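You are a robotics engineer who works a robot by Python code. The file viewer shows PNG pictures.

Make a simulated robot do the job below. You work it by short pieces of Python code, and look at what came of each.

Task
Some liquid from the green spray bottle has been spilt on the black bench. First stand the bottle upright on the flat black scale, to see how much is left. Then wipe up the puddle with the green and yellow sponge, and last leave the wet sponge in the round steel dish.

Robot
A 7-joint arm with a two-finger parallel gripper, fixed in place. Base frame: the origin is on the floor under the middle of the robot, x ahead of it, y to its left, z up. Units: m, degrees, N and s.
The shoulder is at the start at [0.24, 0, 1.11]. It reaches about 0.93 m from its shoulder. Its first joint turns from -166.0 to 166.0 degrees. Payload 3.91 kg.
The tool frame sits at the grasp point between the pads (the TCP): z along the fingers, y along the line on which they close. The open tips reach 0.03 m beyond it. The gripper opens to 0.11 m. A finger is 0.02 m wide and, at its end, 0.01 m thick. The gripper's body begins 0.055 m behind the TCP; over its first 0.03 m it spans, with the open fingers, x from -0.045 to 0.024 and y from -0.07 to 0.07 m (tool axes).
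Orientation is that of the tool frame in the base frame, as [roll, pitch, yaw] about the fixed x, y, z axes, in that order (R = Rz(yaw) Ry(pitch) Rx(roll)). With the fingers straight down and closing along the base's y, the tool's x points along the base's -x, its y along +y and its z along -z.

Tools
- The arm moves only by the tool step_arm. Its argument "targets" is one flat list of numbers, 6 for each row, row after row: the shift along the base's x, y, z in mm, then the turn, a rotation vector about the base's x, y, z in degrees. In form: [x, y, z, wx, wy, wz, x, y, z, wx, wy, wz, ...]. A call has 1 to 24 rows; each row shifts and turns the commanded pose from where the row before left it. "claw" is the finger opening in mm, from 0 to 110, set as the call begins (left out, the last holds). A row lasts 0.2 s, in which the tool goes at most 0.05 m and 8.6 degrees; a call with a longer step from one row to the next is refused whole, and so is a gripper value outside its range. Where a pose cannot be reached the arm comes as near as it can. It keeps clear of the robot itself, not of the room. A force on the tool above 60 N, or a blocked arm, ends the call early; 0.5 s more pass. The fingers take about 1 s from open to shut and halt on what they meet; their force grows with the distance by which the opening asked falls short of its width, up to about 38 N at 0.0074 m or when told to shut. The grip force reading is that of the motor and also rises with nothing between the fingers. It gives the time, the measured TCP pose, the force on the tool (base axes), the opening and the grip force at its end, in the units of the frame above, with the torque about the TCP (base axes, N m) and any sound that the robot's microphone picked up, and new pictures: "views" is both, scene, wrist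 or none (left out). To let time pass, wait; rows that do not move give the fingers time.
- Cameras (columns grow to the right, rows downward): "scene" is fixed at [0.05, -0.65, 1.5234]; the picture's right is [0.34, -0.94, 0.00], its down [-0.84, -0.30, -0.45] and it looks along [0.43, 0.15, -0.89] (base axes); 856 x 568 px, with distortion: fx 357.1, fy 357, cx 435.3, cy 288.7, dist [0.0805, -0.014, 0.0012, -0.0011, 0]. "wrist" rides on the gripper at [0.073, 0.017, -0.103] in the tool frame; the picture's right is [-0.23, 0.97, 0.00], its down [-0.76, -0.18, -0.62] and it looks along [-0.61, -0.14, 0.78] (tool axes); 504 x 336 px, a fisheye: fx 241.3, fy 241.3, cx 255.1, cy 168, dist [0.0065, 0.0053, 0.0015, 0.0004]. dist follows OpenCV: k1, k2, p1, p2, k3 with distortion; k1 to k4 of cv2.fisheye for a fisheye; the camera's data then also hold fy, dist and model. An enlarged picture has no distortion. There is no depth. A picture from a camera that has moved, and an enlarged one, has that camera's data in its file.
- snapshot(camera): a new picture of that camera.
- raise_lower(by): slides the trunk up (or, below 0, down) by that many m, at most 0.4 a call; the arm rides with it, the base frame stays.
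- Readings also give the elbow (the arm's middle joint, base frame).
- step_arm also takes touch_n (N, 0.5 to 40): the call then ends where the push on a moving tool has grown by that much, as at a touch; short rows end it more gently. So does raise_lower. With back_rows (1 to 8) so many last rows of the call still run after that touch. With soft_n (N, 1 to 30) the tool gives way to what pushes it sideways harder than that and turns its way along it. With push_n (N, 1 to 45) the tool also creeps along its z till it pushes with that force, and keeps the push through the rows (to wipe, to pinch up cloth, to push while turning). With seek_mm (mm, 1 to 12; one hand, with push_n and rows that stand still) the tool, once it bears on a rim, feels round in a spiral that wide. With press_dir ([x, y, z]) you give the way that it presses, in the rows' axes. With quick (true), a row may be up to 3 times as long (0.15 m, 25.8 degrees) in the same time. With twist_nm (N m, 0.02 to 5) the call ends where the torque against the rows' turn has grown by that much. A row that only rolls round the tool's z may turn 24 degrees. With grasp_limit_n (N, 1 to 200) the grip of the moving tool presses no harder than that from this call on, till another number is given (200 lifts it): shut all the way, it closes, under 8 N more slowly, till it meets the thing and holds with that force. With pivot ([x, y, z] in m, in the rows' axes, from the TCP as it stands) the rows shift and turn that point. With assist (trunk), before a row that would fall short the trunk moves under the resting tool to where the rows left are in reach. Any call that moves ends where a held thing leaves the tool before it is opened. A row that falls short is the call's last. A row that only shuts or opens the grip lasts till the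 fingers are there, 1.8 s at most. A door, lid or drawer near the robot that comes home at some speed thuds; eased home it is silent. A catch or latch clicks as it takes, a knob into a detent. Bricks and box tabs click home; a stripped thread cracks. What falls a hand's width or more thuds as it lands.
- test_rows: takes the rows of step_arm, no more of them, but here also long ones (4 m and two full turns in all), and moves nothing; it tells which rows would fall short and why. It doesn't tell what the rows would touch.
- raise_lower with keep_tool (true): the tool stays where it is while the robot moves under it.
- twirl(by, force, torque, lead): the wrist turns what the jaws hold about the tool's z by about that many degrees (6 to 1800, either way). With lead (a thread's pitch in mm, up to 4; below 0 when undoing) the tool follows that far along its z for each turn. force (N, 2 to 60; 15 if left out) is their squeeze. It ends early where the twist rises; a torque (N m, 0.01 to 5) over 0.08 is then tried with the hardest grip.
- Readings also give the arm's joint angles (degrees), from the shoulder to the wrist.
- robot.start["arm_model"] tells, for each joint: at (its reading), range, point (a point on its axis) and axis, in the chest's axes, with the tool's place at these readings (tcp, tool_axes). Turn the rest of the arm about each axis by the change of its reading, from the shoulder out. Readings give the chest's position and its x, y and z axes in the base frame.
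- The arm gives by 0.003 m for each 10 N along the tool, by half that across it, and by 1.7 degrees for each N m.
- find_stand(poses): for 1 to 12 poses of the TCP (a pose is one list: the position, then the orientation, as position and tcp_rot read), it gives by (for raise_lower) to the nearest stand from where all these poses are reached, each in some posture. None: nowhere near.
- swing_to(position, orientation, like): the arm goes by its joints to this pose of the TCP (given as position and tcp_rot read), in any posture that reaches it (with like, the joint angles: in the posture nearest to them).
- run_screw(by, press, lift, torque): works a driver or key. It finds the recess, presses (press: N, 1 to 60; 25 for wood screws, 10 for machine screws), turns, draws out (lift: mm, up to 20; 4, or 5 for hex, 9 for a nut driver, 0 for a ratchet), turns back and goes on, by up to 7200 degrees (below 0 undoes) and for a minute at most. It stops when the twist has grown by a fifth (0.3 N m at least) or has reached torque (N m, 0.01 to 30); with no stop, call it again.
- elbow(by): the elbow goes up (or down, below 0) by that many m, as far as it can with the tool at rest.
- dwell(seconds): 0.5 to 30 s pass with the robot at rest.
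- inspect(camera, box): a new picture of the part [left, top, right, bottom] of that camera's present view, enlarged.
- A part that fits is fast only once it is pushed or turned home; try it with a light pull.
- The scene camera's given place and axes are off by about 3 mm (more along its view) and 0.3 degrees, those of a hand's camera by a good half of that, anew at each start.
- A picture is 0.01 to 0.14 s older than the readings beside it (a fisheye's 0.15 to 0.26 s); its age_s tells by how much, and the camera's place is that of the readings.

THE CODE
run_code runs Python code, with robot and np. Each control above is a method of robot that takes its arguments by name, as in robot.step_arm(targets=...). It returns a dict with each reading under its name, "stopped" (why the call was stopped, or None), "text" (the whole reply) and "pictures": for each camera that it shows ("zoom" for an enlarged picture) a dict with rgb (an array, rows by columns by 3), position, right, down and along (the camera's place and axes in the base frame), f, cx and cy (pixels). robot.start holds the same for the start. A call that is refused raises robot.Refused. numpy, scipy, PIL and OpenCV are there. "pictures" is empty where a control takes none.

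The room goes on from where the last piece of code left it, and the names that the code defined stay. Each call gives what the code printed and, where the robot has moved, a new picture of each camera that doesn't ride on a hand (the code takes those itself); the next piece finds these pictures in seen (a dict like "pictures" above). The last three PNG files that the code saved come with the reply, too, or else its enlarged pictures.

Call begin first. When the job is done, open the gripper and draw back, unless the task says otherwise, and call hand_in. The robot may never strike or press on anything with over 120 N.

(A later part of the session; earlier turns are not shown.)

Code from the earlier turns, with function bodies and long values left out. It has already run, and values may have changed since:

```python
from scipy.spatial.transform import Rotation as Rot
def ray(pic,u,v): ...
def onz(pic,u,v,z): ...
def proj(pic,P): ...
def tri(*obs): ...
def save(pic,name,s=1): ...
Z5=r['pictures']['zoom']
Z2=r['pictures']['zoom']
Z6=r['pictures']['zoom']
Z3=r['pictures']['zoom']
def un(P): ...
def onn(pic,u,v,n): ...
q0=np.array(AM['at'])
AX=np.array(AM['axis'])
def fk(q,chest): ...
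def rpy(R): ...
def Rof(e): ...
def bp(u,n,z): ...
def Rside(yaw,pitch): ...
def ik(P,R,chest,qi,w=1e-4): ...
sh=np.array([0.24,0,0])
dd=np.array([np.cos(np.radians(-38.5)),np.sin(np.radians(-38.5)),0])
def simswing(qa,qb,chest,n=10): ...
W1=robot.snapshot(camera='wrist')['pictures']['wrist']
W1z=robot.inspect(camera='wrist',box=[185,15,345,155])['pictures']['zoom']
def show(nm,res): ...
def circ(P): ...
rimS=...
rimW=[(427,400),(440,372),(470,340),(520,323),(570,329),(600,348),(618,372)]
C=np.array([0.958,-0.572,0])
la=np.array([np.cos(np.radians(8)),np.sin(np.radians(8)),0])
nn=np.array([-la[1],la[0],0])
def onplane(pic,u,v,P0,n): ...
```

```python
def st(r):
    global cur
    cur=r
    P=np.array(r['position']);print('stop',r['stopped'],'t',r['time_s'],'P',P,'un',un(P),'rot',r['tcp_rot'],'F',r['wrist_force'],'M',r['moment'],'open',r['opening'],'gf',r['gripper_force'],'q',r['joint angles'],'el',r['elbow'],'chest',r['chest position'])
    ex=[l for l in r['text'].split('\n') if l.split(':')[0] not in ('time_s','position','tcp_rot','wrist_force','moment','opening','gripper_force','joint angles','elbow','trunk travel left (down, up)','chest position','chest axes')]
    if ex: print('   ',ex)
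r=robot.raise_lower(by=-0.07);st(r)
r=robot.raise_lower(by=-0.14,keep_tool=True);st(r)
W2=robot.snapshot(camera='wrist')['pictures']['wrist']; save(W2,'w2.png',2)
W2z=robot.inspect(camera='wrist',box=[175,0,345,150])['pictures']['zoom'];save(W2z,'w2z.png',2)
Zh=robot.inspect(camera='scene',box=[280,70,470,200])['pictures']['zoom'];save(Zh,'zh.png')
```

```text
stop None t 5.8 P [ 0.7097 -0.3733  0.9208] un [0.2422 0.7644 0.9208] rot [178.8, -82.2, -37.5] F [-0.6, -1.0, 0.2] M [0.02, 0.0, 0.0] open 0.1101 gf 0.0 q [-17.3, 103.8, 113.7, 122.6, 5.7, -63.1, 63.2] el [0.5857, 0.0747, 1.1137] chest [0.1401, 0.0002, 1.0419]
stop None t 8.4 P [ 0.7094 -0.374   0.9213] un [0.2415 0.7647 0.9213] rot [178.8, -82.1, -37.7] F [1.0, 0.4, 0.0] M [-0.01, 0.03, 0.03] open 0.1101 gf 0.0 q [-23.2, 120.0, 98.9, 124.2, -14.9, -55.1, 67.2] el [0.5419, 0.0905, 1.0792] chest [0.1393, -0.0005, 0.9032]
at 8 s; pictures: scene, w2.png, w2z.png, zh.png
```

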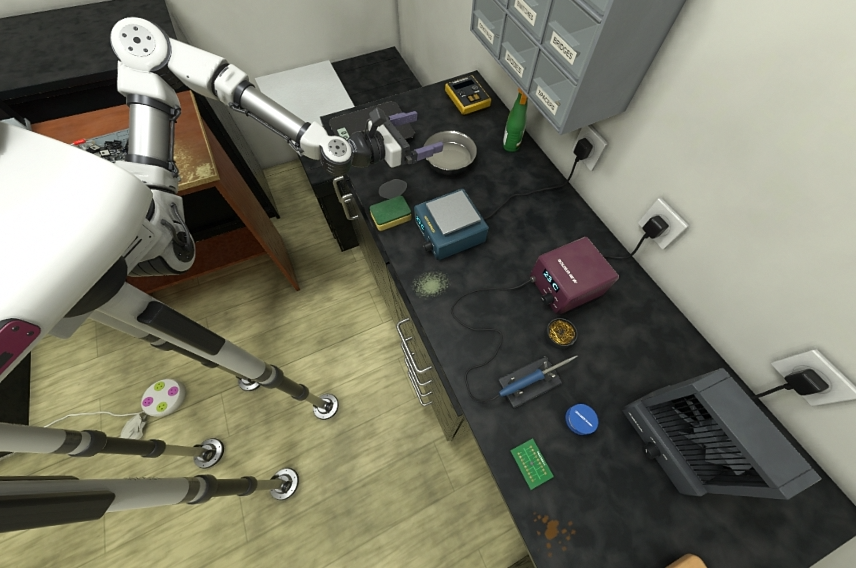

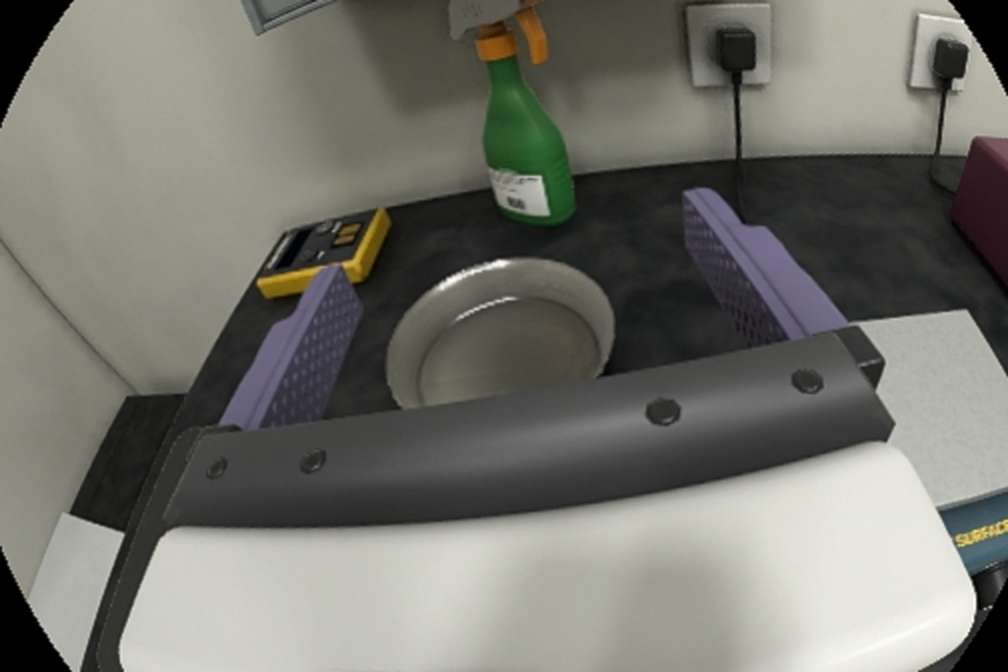

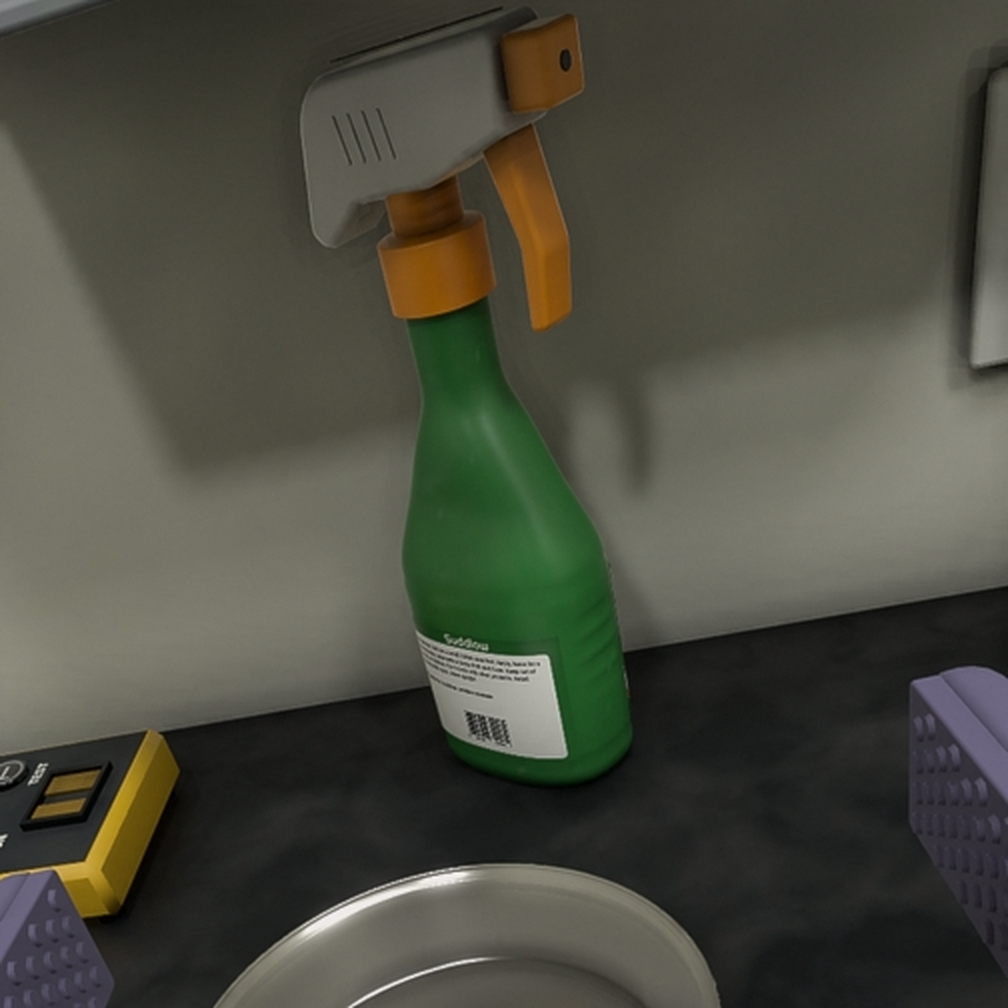

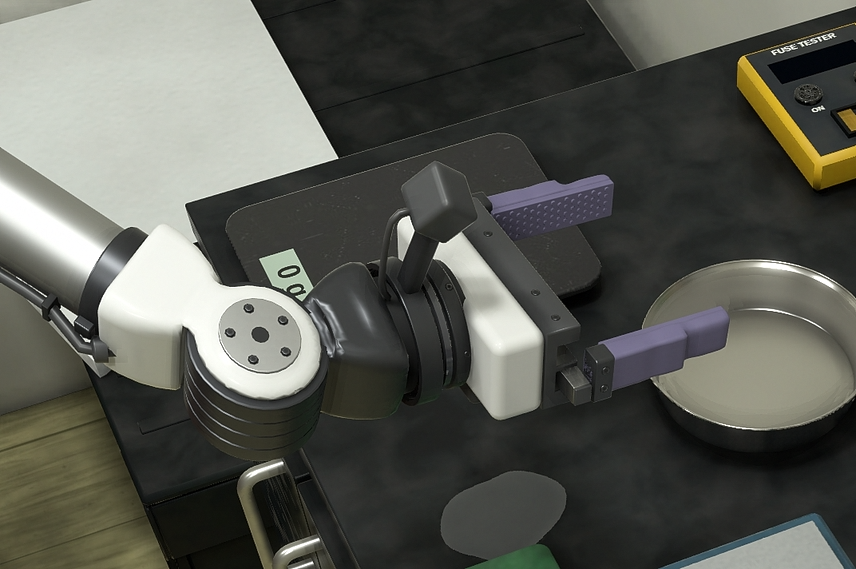

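```python
q=np.array(cur['joint angles']);chh=np.array(cur['chest position']);p,R,pts=fk(q,chh)
def axes_fk(q):
    R=np.eye(3);out=[]
    for i in range(7):
        out.append(R@AX[i]); R=R@Rot.from_rotvec(AX[i]/np.linalg.norm(AX[i])*np.radians(q[i]-q0[i])).as_matrix()
    return np.array(out)
a6=axes_fk(q)[5];print(p,pts[5],a6)
for h in (-0.07,-0.06,-0.05,-0.04,0,0.04,0.05,0.06,0.07): print(h,proj(Zh,pts[5]+a6*h))
# bottle body: silhouettes
def sil(pic,uv,z):
    o,d=ray(pic,*uv);return onz(pic,*uv,z)
for z,L,Rr in [(0.835,(403,560),(607,560))]:
    pass
C=np.array([0.958,-0.572,0])
for nm,uv in [('L',(403,555)),('R',(606,555)),('L2',(414,630)),('R2',(620,630)),('neckL',(413,350)),('neckR',(494,335)),('L3',(410,500)),('R3',(577,495))]:
    P=onplane(W2z,uv[0]/2,uv[1]/2,C,dd);print(nm,P[2].round(4),((P-C)@np.array([-dd[1],dd[0],0])).round(4))
d2=np.array([np.cos(np.radians(5)),np.sin(np.radians(5)),0])
for nm,uv in [('L',(348,310)),('R',(468,320)),('L2',(330,400)),('R2',(450,410)),('neckL',(412,168)),('neckR',(475,190))]:
    P=onplane(Z6,*uv,C,d2);print(nm,P[2].round(4),((P-C)@np.array([-d2[1],d2[0],0])).round(4))
def pose(r=None):
    r=r or cur
    return np.array(r['position']),Rof(r['tcp_rot'])
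def mkrows(way,P0=None,R0=None,step=0.03,ang=6):
    if P0 is None: P0,R0=pose()
    rows=[]
    for P,R in way:
        if R is None: R=R0
        P=np.array(P,float);dv=Rot.from_matrix(R@R0.T).as_rotvec(degrees=True)
        n=max(1,int(np.ceil(max(np.linalg.norm(P-P0)/step,np.linalg.norm(dv)/ang))))
        for i in range(n): rows+=list((P-P0)*1000/n)+list(dv/n)
        P0,R0=P,R
    return [float(x) for x in rows]
for pit in (5,10,14):
  for D in (0.905,0.912,0.918):
    P=sh+dd*D+[0,0,0.84]
    print(pit,D,robot.test_rows(targets=mkrows([(P,Rside(-38.5,pit))]))['text'])
```

```text
[ 0.7086 -0.3738  0.9214] [ 0.5504 -0.2465  0.9494] [ 0.144   0.3797 -0.9139]
-0.07 [[267.8848 307.2957]]
-0.06 [[266.5081 319.6126]]
-0.05 [[265.1662 331.6188]]
-0.04 [[263.8578 343.3257]]
0 [[258.9346 387.374 ]]
0.04 [[254.4578 427.429 ]]
0.05 [[253.4013 436.8818]]
0.06 [[252.3682 446.125 ]]
0.07 [[251.3577 455.1656]]
L 0.8434 0.0342
R 0.8262 -0.0367
L2 0.8154 0.0376
R2 0.7968 -0.038
neckL 0.9051 0.014
neckR 0.9032 -0.0119
L3 0.8611 0.0268
R3 0.8492 -0.0298
L 0.8266 0.0283
R 0.8318 -0.0232
L2 0.7795 0.0281
R2 0.7854 -0.0254
neckL 0.8964 0.0143
neckR 0.8914 -0.0127
5 0.905 every row is in reach
5 0.912 every row is in reach
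5 0.918 every row is in reach
10 0.905 every row is in reach
10 0.912 every row is in reach
10 0.918 every row is in reach
14 0.905 every row is in reach
14 0.912 every row is in reach
14 0.918 every row is in reach
at 8 s; pictures: scene
```

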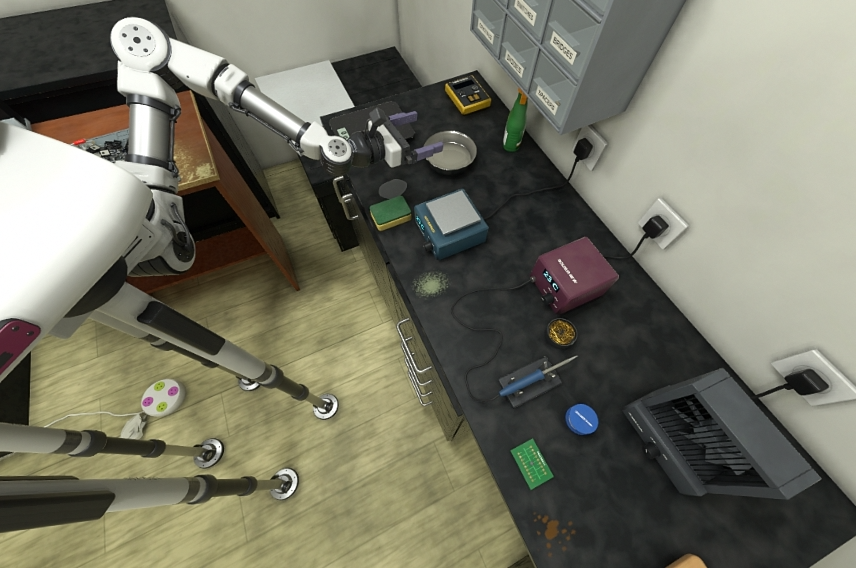

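```python
CB=np.array([0.956,-0.5707,0]);dd=(CB-sh)/np.linalg.norm(CB-sh);yawB=np.degrees(np.arctan2(dd[1],dd[0]));print(yawB,np.linalg.norm(CB-sh))
RG_=Rside(yawB,11)
def go(way,step=0.03,ang=6,**k):
    rows=mkrows(way,step=step,ang=ang)
    r=None
    for i in range(0,len(rows),144):
        r=robot.step_arm(targets=rows[i:i+144],**k)
        if r['stopped']: break
    st(r);return r
def Dp(D,z,lat=0): return sh+dd*D+np.array([-dd[1],dd[0],0])*lat+[0,0,z]
go([(Dp(0.76,0.895),RG_)],step=0.02)
go([(Dp(0.83,0.858),RG_)],step=0.01,touch_n=6)
W3=robot.snapshot(camera='wrist')['pictures']['wrist']; save(W3,'w3.png',2)
Zh=robot.inspect(camera='scene',box=[370,70,560,200])['pictures']['zoom'];save(Zh,'zh.png')
```

```text
-38.55719430825035 0.915616999623751
stop None t 10.8 P [ 0.8335 -0.4725  0.8942] un [0.2605 0.922  0.8942] rot [-178.2, -79.2, -39.8] F [0.8, 0.2, -0.4] M [-0.01, -0.03, 0.02] open 0.1101 gf 0.0 q [-5.5, 105.2, 100.7, 90.1, -20.2, -42.8, 86.7] el [0.5892, -0.0017, 0.9871] chest [0.1391, -0.0004, 0.8999]
    ["joints allow a turn about the tool's z of: [110.0, -360.0]"]
stop None t 14.5 P [ 0.8912 -0.5175  0.8594] un [0.2699 0.9946 0.8594] rot [179.5, -79.0, -38.2] F [0.1, 0.5, 0.1] M [-0.03, 0.01, -0.02] open 0.1101 gf 0.0 q [4.6, 99.1, 103.6, 69.9, -19.1, -33.1, 89.5] el [0.5946, -0.0654, 0.9492] chest [0.139, -0.0004, 0.8999]
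    ["joints allow a turn about the tool's z of: [130.0, -360.0]"]
at 14 s; pictures: scene, w3.png, zh.png
```

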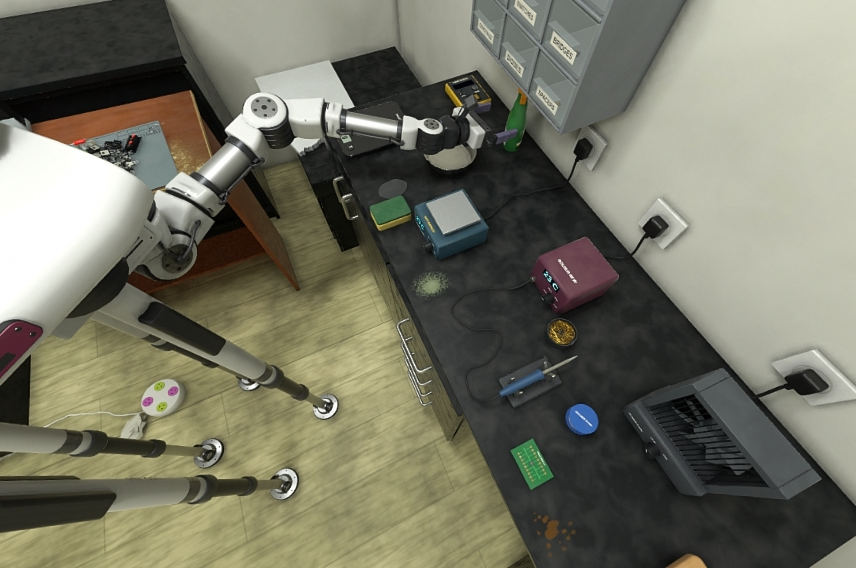

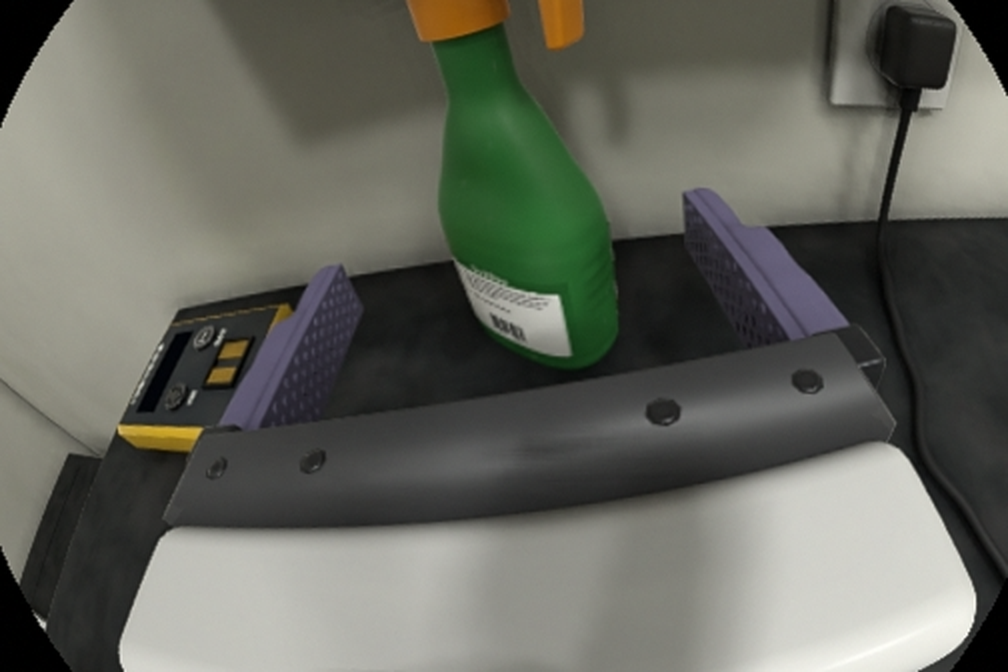

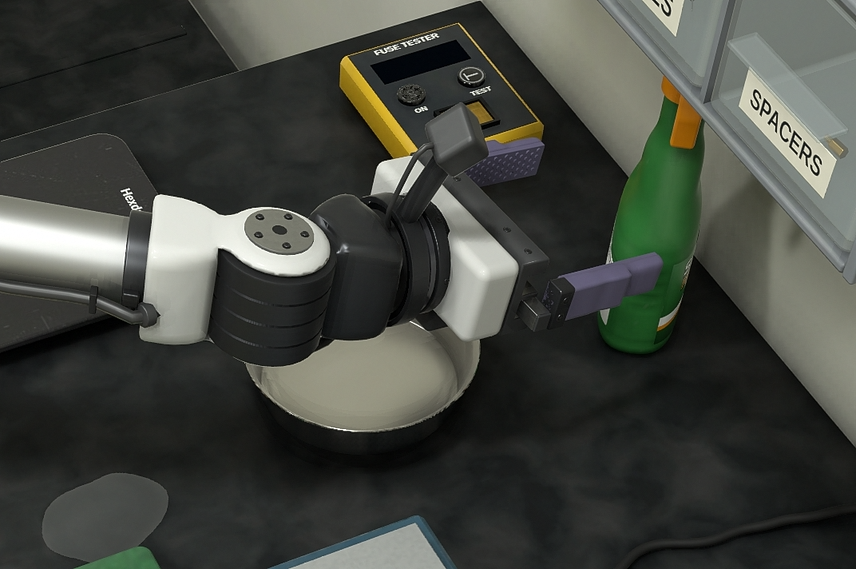

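```python
lat=np.array([-dd[1],dd[0],0])
for nm,uv in [('L',(439,205)),('R',(609,225)),('L2',(455,262)),('R2',(617,290)),('neckL',(440,70)),('neckR',(511,52))]:
    P=onplane(W3,uv[0]/2,uv[1]/2,CB+(dd*0.017 if nm in('L','L2') else -dd*0.017 if nm in ('R','R2') else 0),dd);print(nm,P[2].round(4),((P-CB)@lat).round(4))
show('trig',tri((W3,565/2,47/2),(W2z,551/2,326/2),(Z6,443,214)))
go([(Dp(0.875,0.843),RG_),(Dp(0.914,0.832),RG_)],step=0.01,touch_n=4)
W4=robot.snapshot(camera='wrist')['pictures']['wrist']; save(W4,'w4.png',2)
Zh=robot.inspect(camera='scene',box=[410,70,560,180])['pictures']['zoom'];save(Zh,'zh.png')
```

```text
L 0.8351 0.0347
R 0.8303 -0.0368
L2 0.7998 0.0378
R2 0.7928 -0.0375
neckL 0.9019 0.0121
neckR 0.9021 -0.0136
trig [ 0.9174 -0.5775  0.9081] [0.2463 1.0557 0.9081] [0.0007, 0.0011, 0.0004]
stop None t 18.4 P [ 0.9532 -0.5693  0.8315] un [0.2776 1.075  0.8315] rot [179.4, -79.1, -37.9] F [0.3, 0.0, 0.3] M [0.02, -0.01, 0.01] open 0.1101 gf 0.0 q [24.3, 93.2, 111.3, 30.6, -34.0, -14.3, 101.5] el [0.5539, -0.1767, 0.9095] chest [0.139, -0.0004, 0.8999]
    ["joints allow a turn about the tool's z of: [110.0, -360.0]"]
at 18 s; pictures: scene, w4.png, zh.png
```

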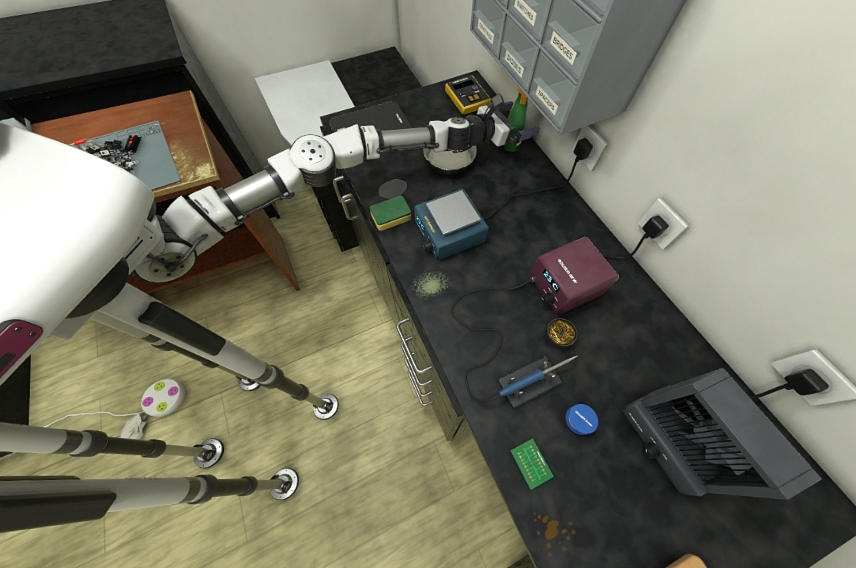

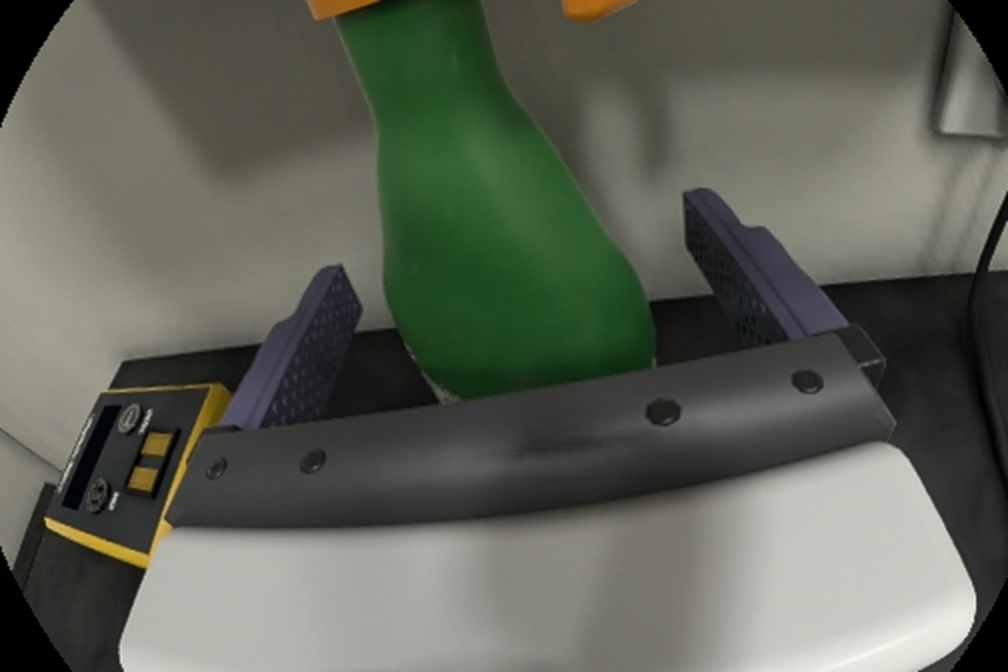

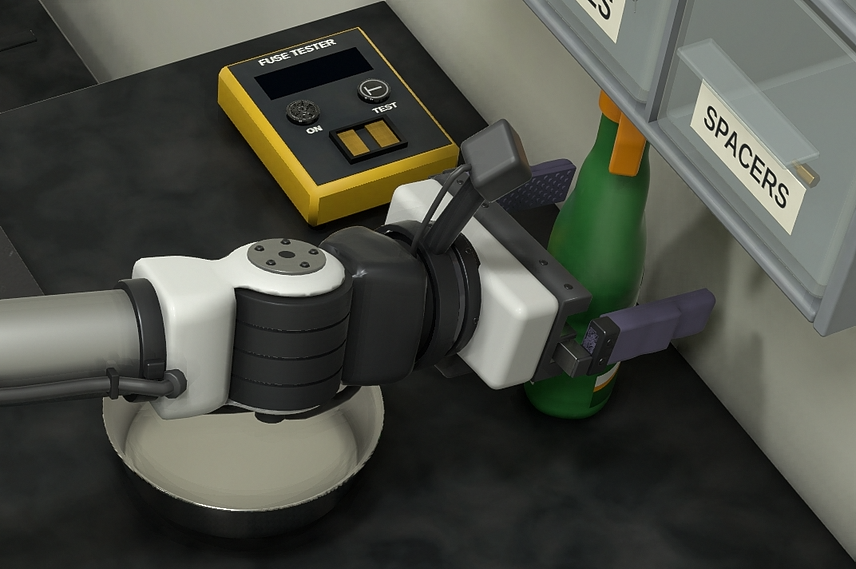

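```python
Z0=[0.0]*6
go([(Dp(0.916,0.831),RG_)],step=0.01,touch_n=4)
r=robot.step_arm(targets=Z0*3,claw=86);st(r)
r=robot.step_arm(targets=Z0*8,claw=0,grasp_limit_n=7);st(r)
r=robot.step_arm(targets=Z0*6,claw=0,grasp_limit_n=22);st(r)
W5=robot.snapshot(camera='wrist')['pictures']['wrist']; save(W5,'w5.png',2)
Zh=robot.inspect(camera='scene',box=[410,70,560,180])['pictures']['zoom'];save(Zh,'zh.png')
```

```text
stop None t 19.1 P [ 0.9571 -0.573   0.8308] un [0.2777 1.0804 0.8308] rot [-179.5, -78.6, -39.2] F [-0.1, -0.1, 0.1] M [0.01, -0.02, 0.02] open 0.1101 gf 0.0 q [26.8, 93.0, 114.5, 25.9, -42.7, -12.1, 107.3] el [0.5481, -0.1939, 0.9078] chest [0.139, -0.0003, 0.9]
    ["joints allow a turn about the tool's z of: [100.0, -360.0]"]
stop None t 20.4 P [ 0.9574 -0.5725  0.8295] un [0.2783 1.0802 0.8295] rot [-179.6, -78.5, -39.2] F [0.2, 0.4, -0.1] M [-0.02, -0.01, -0.01] open 0.0857 gf 0.0 q [26.6, 93.0, 114.4, 26.1, -42.4, -12.1, 107.2] el [0.5476, -0.1901, 0.903] chest [0.139, -0.0004, 0.8999]
    ['mean force: [0.0, 0.03, -0.02]', "joints allow a turn about the tool's z of: [100.0, -360.0]"]
stop None t 23.4 P [ 0.9577 -0.5722  0.8296] un [0.2787 1.0802 0.8296] rot [-179.5, -78.5, -39.2] F [-0.9, 0.3, 0.8] M [-0.03, 0.04, 0.04] open 0.0724 gf 8.7 q [26.6, 93.0, 114.4, 26.1, -42.4, -12.1, 107.2] el [0.5476, -0.1901, 0.903] chest [0.139, -0.0004, 0.8999]
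    ['mean force: [-0.03, 0.07, 0.1]', "joints allow a turn about the tool's z of: [100.0, -360.0]"]
stop None t 24.6 P [ 0.9579 -0.5737  0.8309] un [0.2778 1.0814 0.8309] rot [-179.6, -78.6, -39.1] F [-0.6, 0.1, -0.1] M [-0.01, -0.01, 0.01] open 0.0721 gf 22.4 q [26.9, 93.0, 114.6, 25.6, -43.0, -12.0, 107.5] el [0.5459, -0.1904, 0.9043] chest [0.139, -0.0004, 0.8999]
    ['mean force: [0.52, 0.77, 0.47]', "joints allow a turn about the tool's z of: [100.0, -360.0]"]
at 25 s; pictures: scene, w5.png, zh.png
```

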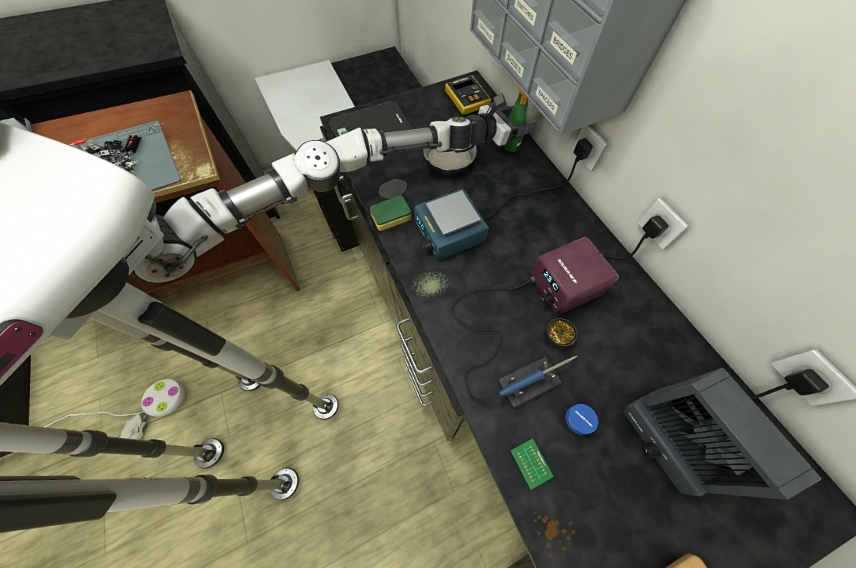

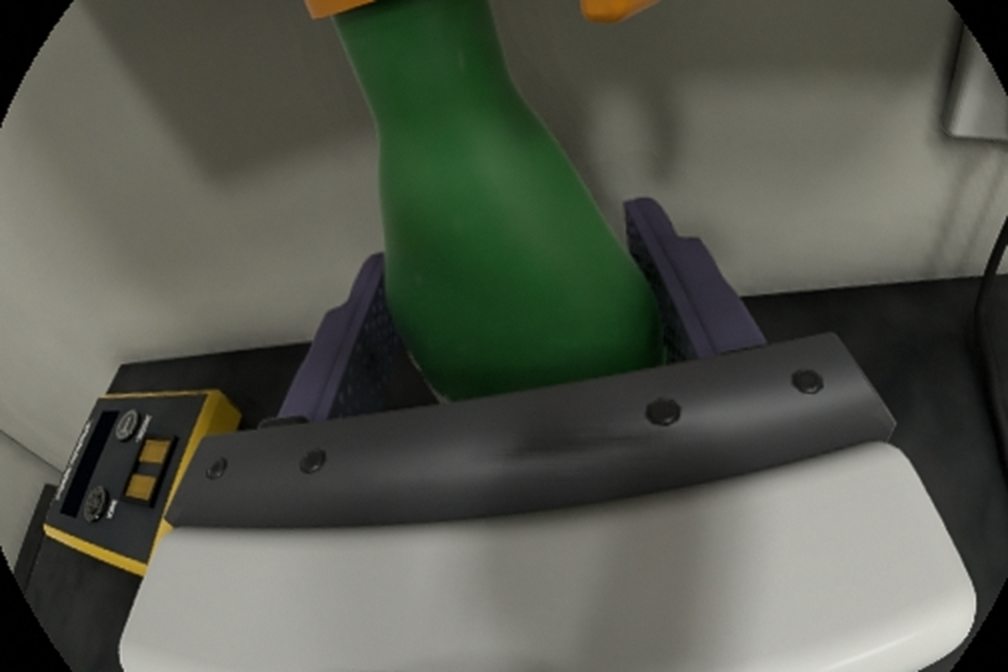

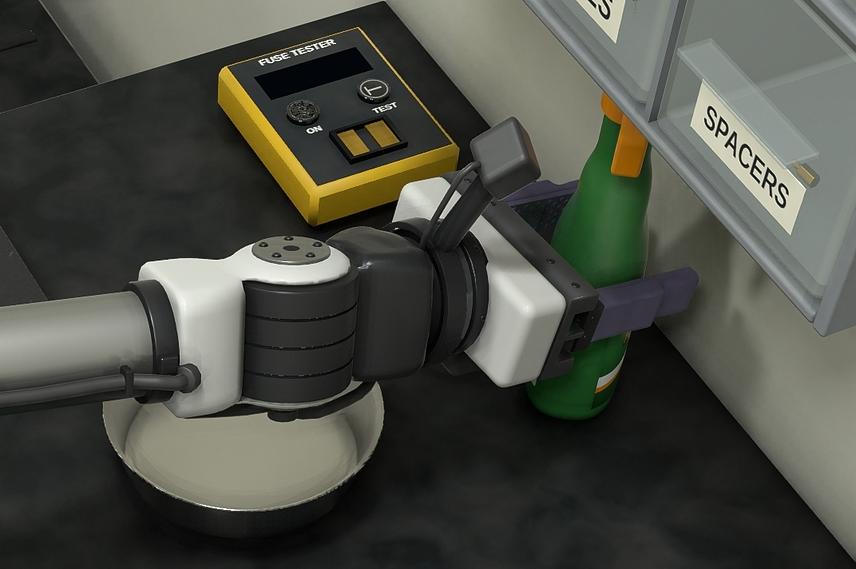

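```python
for uv in [(430,30),(520,8),(335,65)]:
    print(onplane(W2z,uv[0]/2,uv[1]/2,CB,nn))
show('nozzle',tri((W1z,586/2,269/2),(W2z,566/2,60/2)))
print('tester',[un(onz(Z6,*uv,0.757)) for uv in [(62,277),(236,222)]],un(onz(Z2,481,106,0.757)))
show('tester top',tri((Z6,68,228),(W3,202/2,428/2)))
show('tester top2',tri((Z6,232,176),(W3,278/2,307/2)))
r=robot.step_arm(targets=[-2,1.6,4.5,0,0,0]*3+Z0*4);st(r)
W6=robot.snapshot(camera='wrist')['pictures']['wrist']; save(W6,'w6.png',2)
Zh=robot.inspect(camera='scene',box=[410,70,560,180])['pictures']['zoom'];save(Zh,'zh.png')
```

```text
[ 0.9424 -0.5726  0.9783]
[ 0.9113 -0.577   0.9789]
[ 0.981  -0.5672  0.9752]
nozzle [ 0.8995 -0.58    0.9676] [0.2318 1.0449 0.9676] [0.0009, 0.0009]
tester [array([0.4481, 1.0008, 0.757 ]), array([0.4476, 1.0968, 0.757 ])] [0.5774 1.0006 0.757 ]
tester top [ 0.9716 -0.4119  0.8272] [0.4013 0.976  0.8272] [0.004, 0.004]
tester top2 [ 1.0657 -0.4648  0.7964] [0.431  1.0798 0.7964] [0.001, 0.001]
stop None t 26.1 P [ 0.9516 -0.5672  0.8438] un [0.2779 1.0724 0.8438] rot [-179.5, -78.5, -39.1] F [0.6, 0.1, -4.9] M [0.03, -0.01, -0.03] open 0.0721 gf 23.0 q [22.9, 95.2, 112.0, 34.0, -36.4, -15.9, 102.6] el [0.5594, -0.1722, 0.9206] chest [0.1393, -0.0006, 0.8998]
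    ['mean force: [-0.36, 0.14, -5.35]', "joints allow a turn about the tool's z of: [110.0, -360.0]"]
at 26 s; pictures: scene, w6.png, zh.png
```

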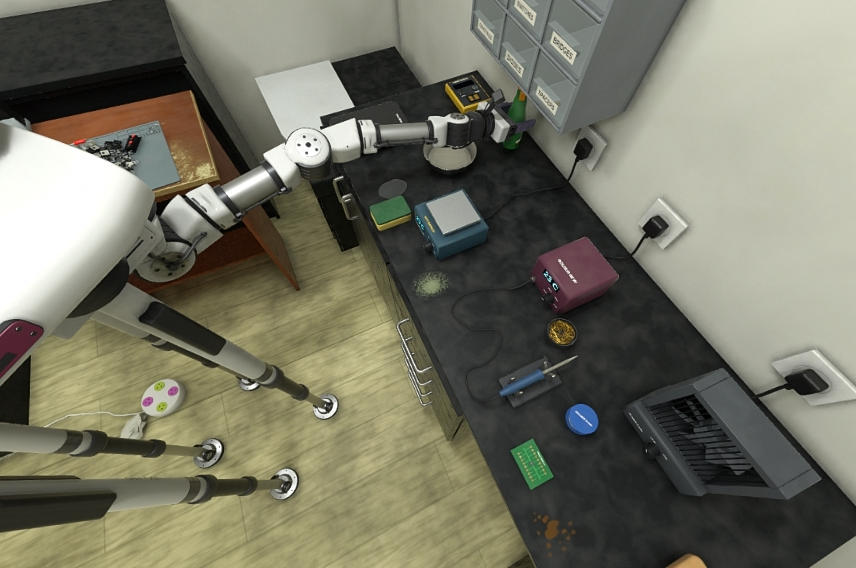

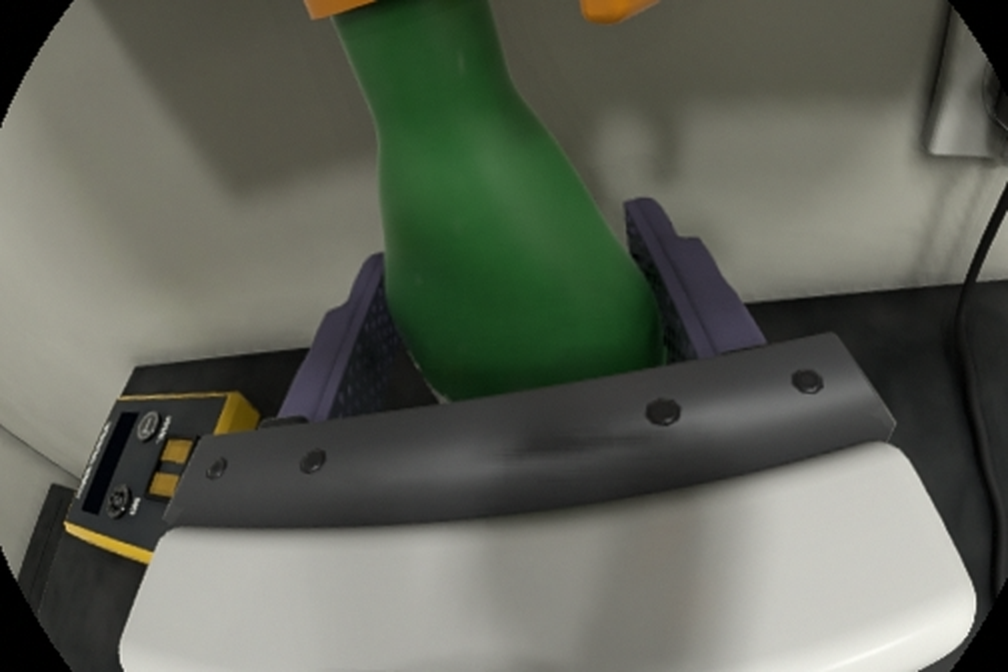

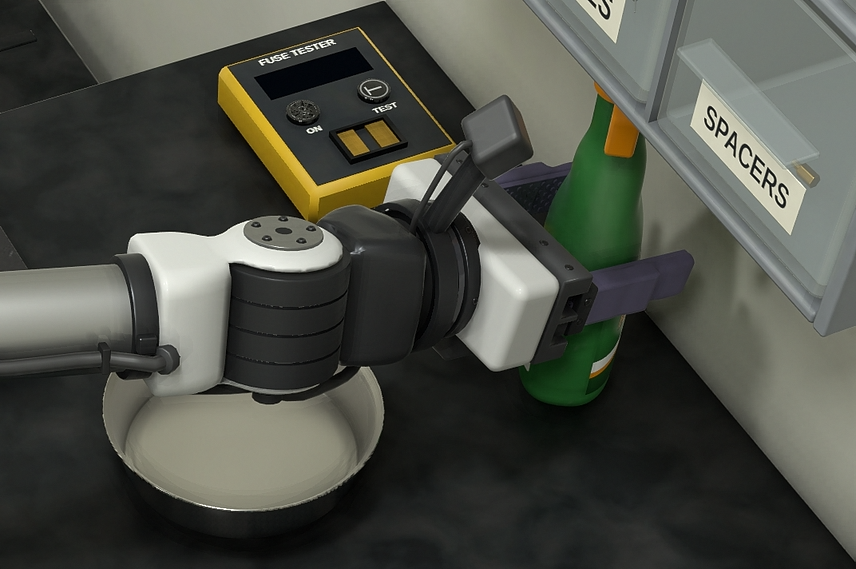

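```python
th=np.linspace(0,2*np.pi,72,endpoint=False)
se=np.c_[0.045*np.sign(np.cos(th))*np.abs(np.cos(th))**0.8,0.027*np.sign(np.sin(th))*np.abs(np.sin(th))**0.8]
head=np.array([[-0.062,-0.013],[-0.062,0.013],[0.048,0.013],[0.048,-0.013]])
def clear(u,n,yaw):
    a=np.radians(8+(yaw+38.5)-44.7);e1=np.array([np.cos(a),-np.sin(a)]);e2=np.array([np.sin(a),np.cos(a)])
    c=np.array([u,n-0.002])
    B=c+se[:,:1]*e1+se[:,1:]*e2;H=c+head[:,:1]*e1+head[:,1:]*e2
    d1=np.min(np.linalg.norm(B-[0.2894,0.8754],axis=1))-0.076
    d2=np.min(np.hypot(np.maximum(0.445-B[:,0],0),np.maximum(0.998-B[:,1],0)))
    d3=np.min(np.hypot(np.maximum(0.43-B[:,0],0),np.maximum(B[:,1]-0.83,0)))
    return np.round([d1,d2,d3,0.988-H[:,1].max()],3)
path=[(0.278,1.072,-38.5),(0.335,1.02,-35),(0.375,0.985,-32),(0.40,0.955,-30),(0.425,0.915,-28)]
for a_,b_ in zip(path[:-1],path[1:]):
    for s in (0,0.33,0.66):
        p=np.array(a_)*(1-s)+np.array(b_)*s;print(p,clear(*p))
print(clear(*path[-1]))
PITCH=11.4
way=[(bp(u,n,0.844),Rside(y,PITCH)) for u,n,y in path[1:]]
print(robot.test_rows(targets=mkrows(way,step=0.012))['text'])
```

```text
[  0.278   1.072 -38.5  ] [ 0.084  0.126  0.257 -0.121]
[  0.2968   1.0548 -37.345 ] [ 0.065  0.106  0.232 -0.103]
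[  0.3156   1.0377 -36.19  ] [ 0.048  0.087  0.208 -0.086]
[  0.335   1.02  -35.   ] [ 0.034  0.068  0.183 -0.067]
[  0.3482   1.0084 -34.01  ] [ 0.026  0.054  0.167 -0.055]
[  0.3614   0.9969 -33.02  ] [ 0.021  0.041  0.151 -0.043]
[  0.375   0.985 -32.   ] [ 0.018  0.027  0.134 -0.03 ]
[  0.3832   0.9751 -31.34  ] [ 0.015  0.022  0.122 -0.02 ]
[  0.3915   0.9652 -30.68  ] [ 0.014  0.019  0.11  -0.01 ]
[  0.4     0.955 -30.   ] [0.014 0.019 0.098 0.001]
[  0.4083   0.9418 -29.34  ] [0.014 0.027 0.083 0.014]
[  0.4165   0.9286 -28.68  ] [0.016 0.038 0.068 0.028]
[0.02  0.051 0.053 0.042]
every row is in reach
at 26 s; pictures: scene
```

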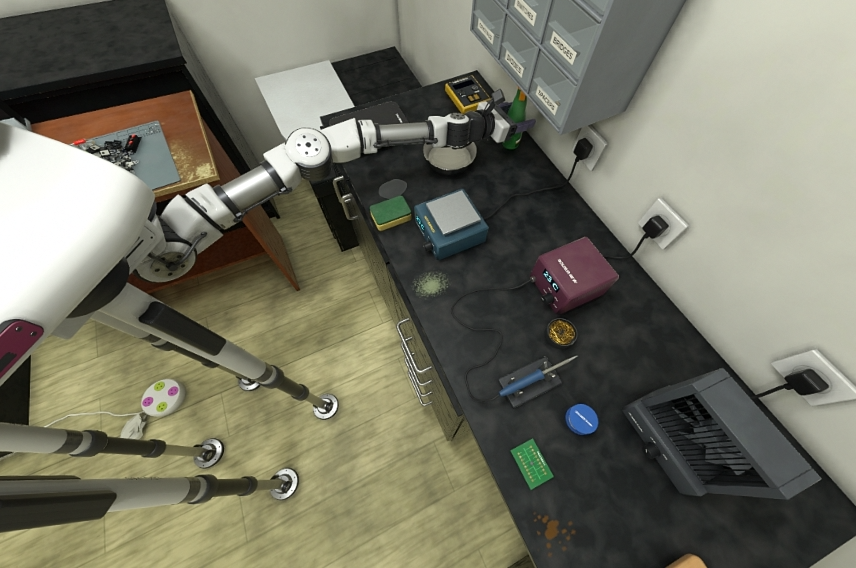

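```python
go([(bp(0.335,1.022,0.844),Rside(-35,PITCH)),(bp(0.376,0.987,0.844),Rside(-32,PITCH))],step=0.01,touch_n=3,grasp_limit_n=26)
W6=robot.snapshot(camera='wrist')['pictures']['wrist']; save(W6,'w6.png',2)
Zh=robot.inspect(camera='scene',box=[390,60,540,180])['pictures']['zoom'];save(Zh,'zh.png')
```

```text
stop None t 31.7 P [ 0.9616 -0.4387  0.8421] un [0.3754 0.988  0.8421] rot [179.4, -78.4, -31.4] F [0.7, -0.5, -5.2] M [0.03, 0.0, 0.02] open 0.0721 gf 22.9 q [-0.7, 97.8, 105.0, 66.1, -18.7, -30.6, 89.1] el [0.5958, -0.0302, 0.9419] chest [0.1394, -0.0005, 0.8999]
    ["joints allow a turn about the tool's z of: [130.0, -360.0]"]
at 32 s; pictures: scene, w6.png, zh.png
```

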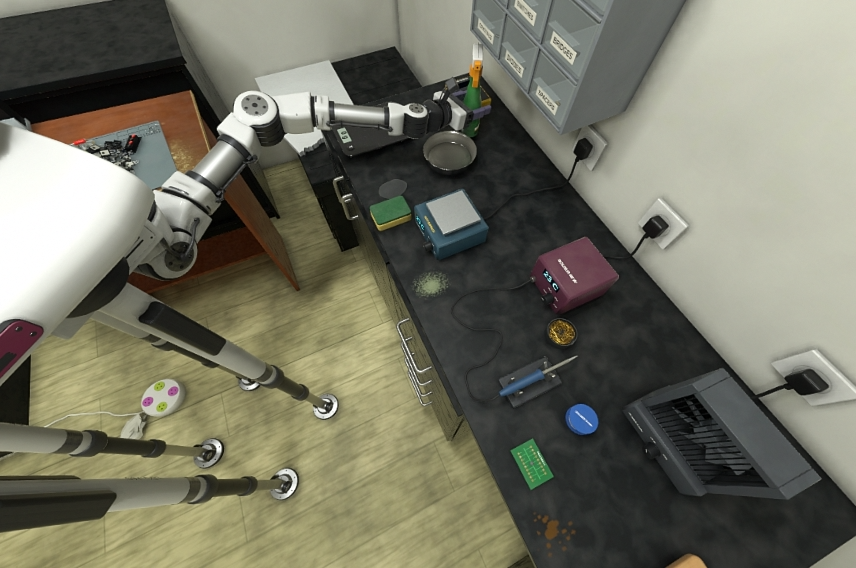

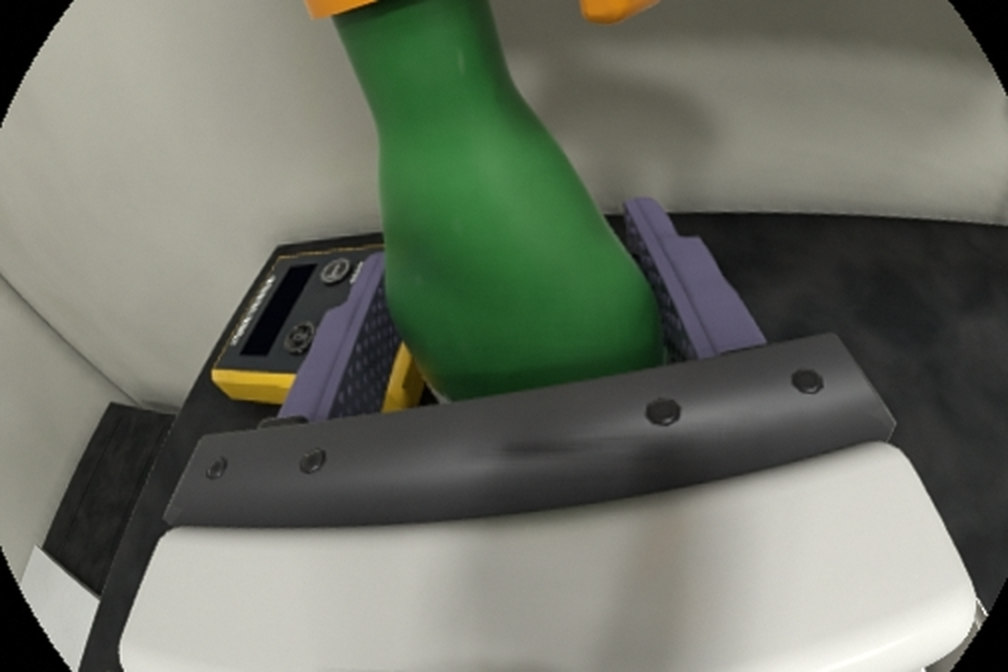

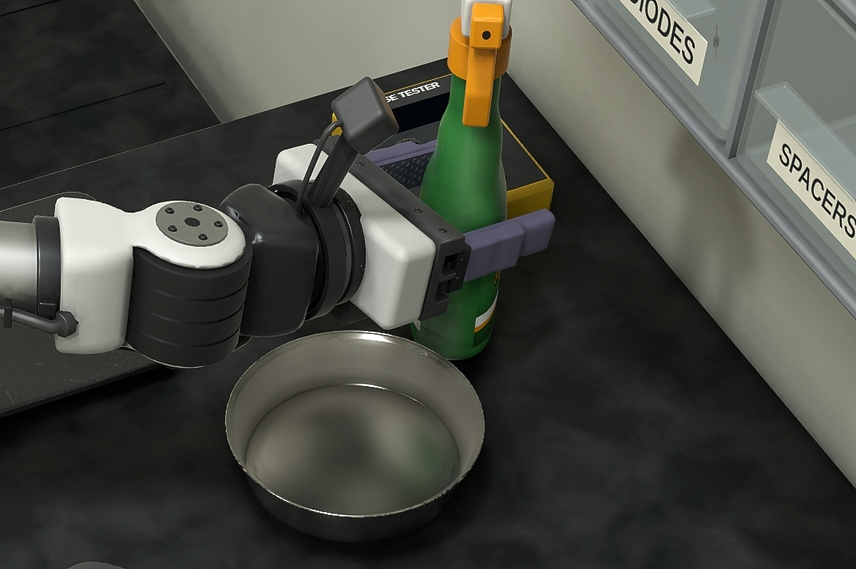

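```python
r=go([(bp(0.402,0.957,0.844),Rside(-30,PITCH)),(bp(0.43,0.912,0.844),Rside(-28,PITCH))],step=0.01,touch_n=3)
if not r['stopped']:
    r=go([(bp(0.445,0.895,0.885),Rside(-26,PITCH))],step=0.01,touch_n=3)
for z in (0.77,0.775,0.78):
    print(z,[un(onz(Z2,*uv,z))[:2] for uv in [(134,341),(378,262),(300,141),(66,211)]],'disp',un(onz(Z2,124,264,z))[:2],'btn',un(onz(Z2,146,304,z))[:2])
Zh=robot.inspect(camera='scene',box=[310,30,550,190])['pictures']['zoom'];save(Zh,'zh.png')
```

```text
stop None t 36.0 P [ 0.9445 -0.3453  0.844 ] un [0.4289 0.9096 0.844 ] rot [-179.9, -78.9, -28.1] F [-0.3, 1.3, -5.3] M [-0.01, 0.0, 0.01] open 0.0721 gf 21.8 q [-15.0, 99.3, 103.2, 83.5, -13.8, -37.5, 85.0] el [0.5932, 0.0613, 0.9514] chest [0.1397, -0.0004, 0.9012]
    ["joints allow a turn about the tool's z of: [110.0, -360.0]"]
stop None t 38.5 P [ 0.9466 -0.3228  0.8868] un [0.4462 0.8951 0.8868] rot [179.6, -78.6, -25.5] F [0.5, 0.4, -5.7] M [0.02, -0.02, -0.02] open 0.0721 gf 22.3 q [-17.6, 104.5, 102.3, 85.6, -20.5, -38.3, 87.0] el [0.5855, 0.0767, 0.9833] chest [0.1398, -0.0003, 0.901]
    ["joints allow a turn about the tool's z of: [120.0, -360.0]"]
0.77 [array([0.4143, 0.6113]), array([0.4144, 0.8258]), array([0.5852, 0.8249]), array([0.5854, 0.6082])] disp [0.5022 0.6324] btn [0.4499 0.6337]
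0.775 [array([0.4088, 0.6105]), array([0.4089, 0.8236]), array([0.5785, 0.8227]), array([0.5788, 0.6075])] disp [0.4961 0.6315] btn [0.4441 0.6328]
0.78 [array([0.4032, 0.6097]), array([0.4033, 0.8214]), array([0.5718, 0.8205]), array([0.5721, 0.6067])] disp [0.49   0.6306] btn [0.4383 0.6319]
at 38 s; pictures: scene, zh.png
```

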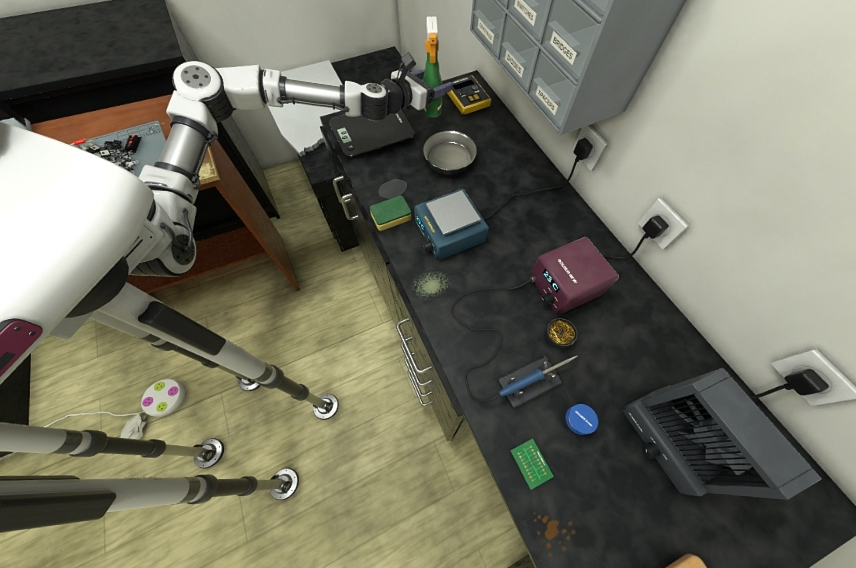

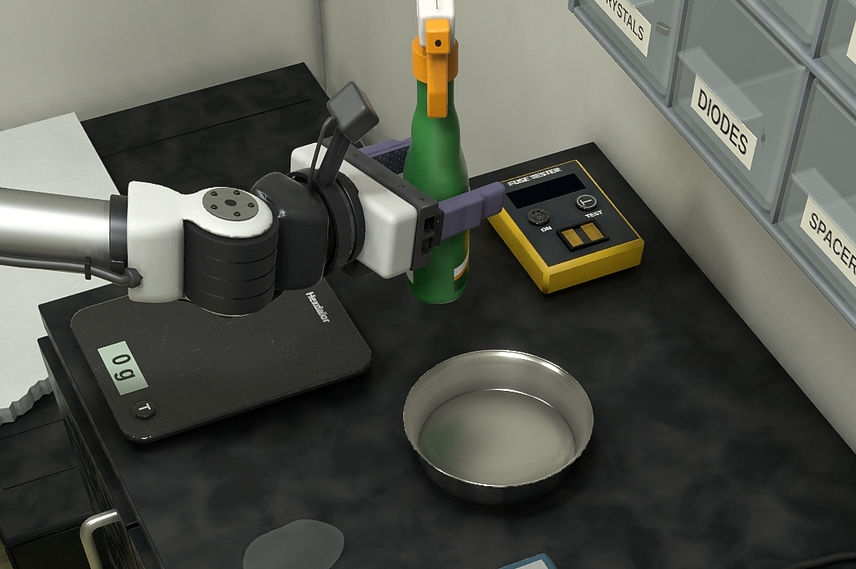

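```python
way=[(bp(0.495,0.73,0.882),Rside(-20,PITCH))]
print(robot.test_rows(targets=mkrows(way+[(bp(0.495,0.73,0.845),None)],step=0.012))['text'])
r=go(way,step=0.012)
Zh=robot.inspect(camera='scene',box=[280,10,520,170])['pictures']['zoom'];save(Zh,'zh.png')
```

```text
every row is in reach
stop None t 41.8 P [ 0.8671 -0.1729  0.8817] un [0.495  0.7326 0.8817] rot [179.0, -78.3, -19.4] F [0.7, 0.5, -5.7] M [-0.02, -0.04, 0.06] open 0.0721 gf 22.8 q [-43.1, 107.6, 97.9, 114.3, -15.9, -46.8, 81.2] el [0.515, 0.2148, 1.0054] chest [0.1406, -0.0007, 0.8985]
    ["joints allow a turn about the tool's z of: [110.0, -360.0]"]
at 42 s; pictures: scene, zh.png
```

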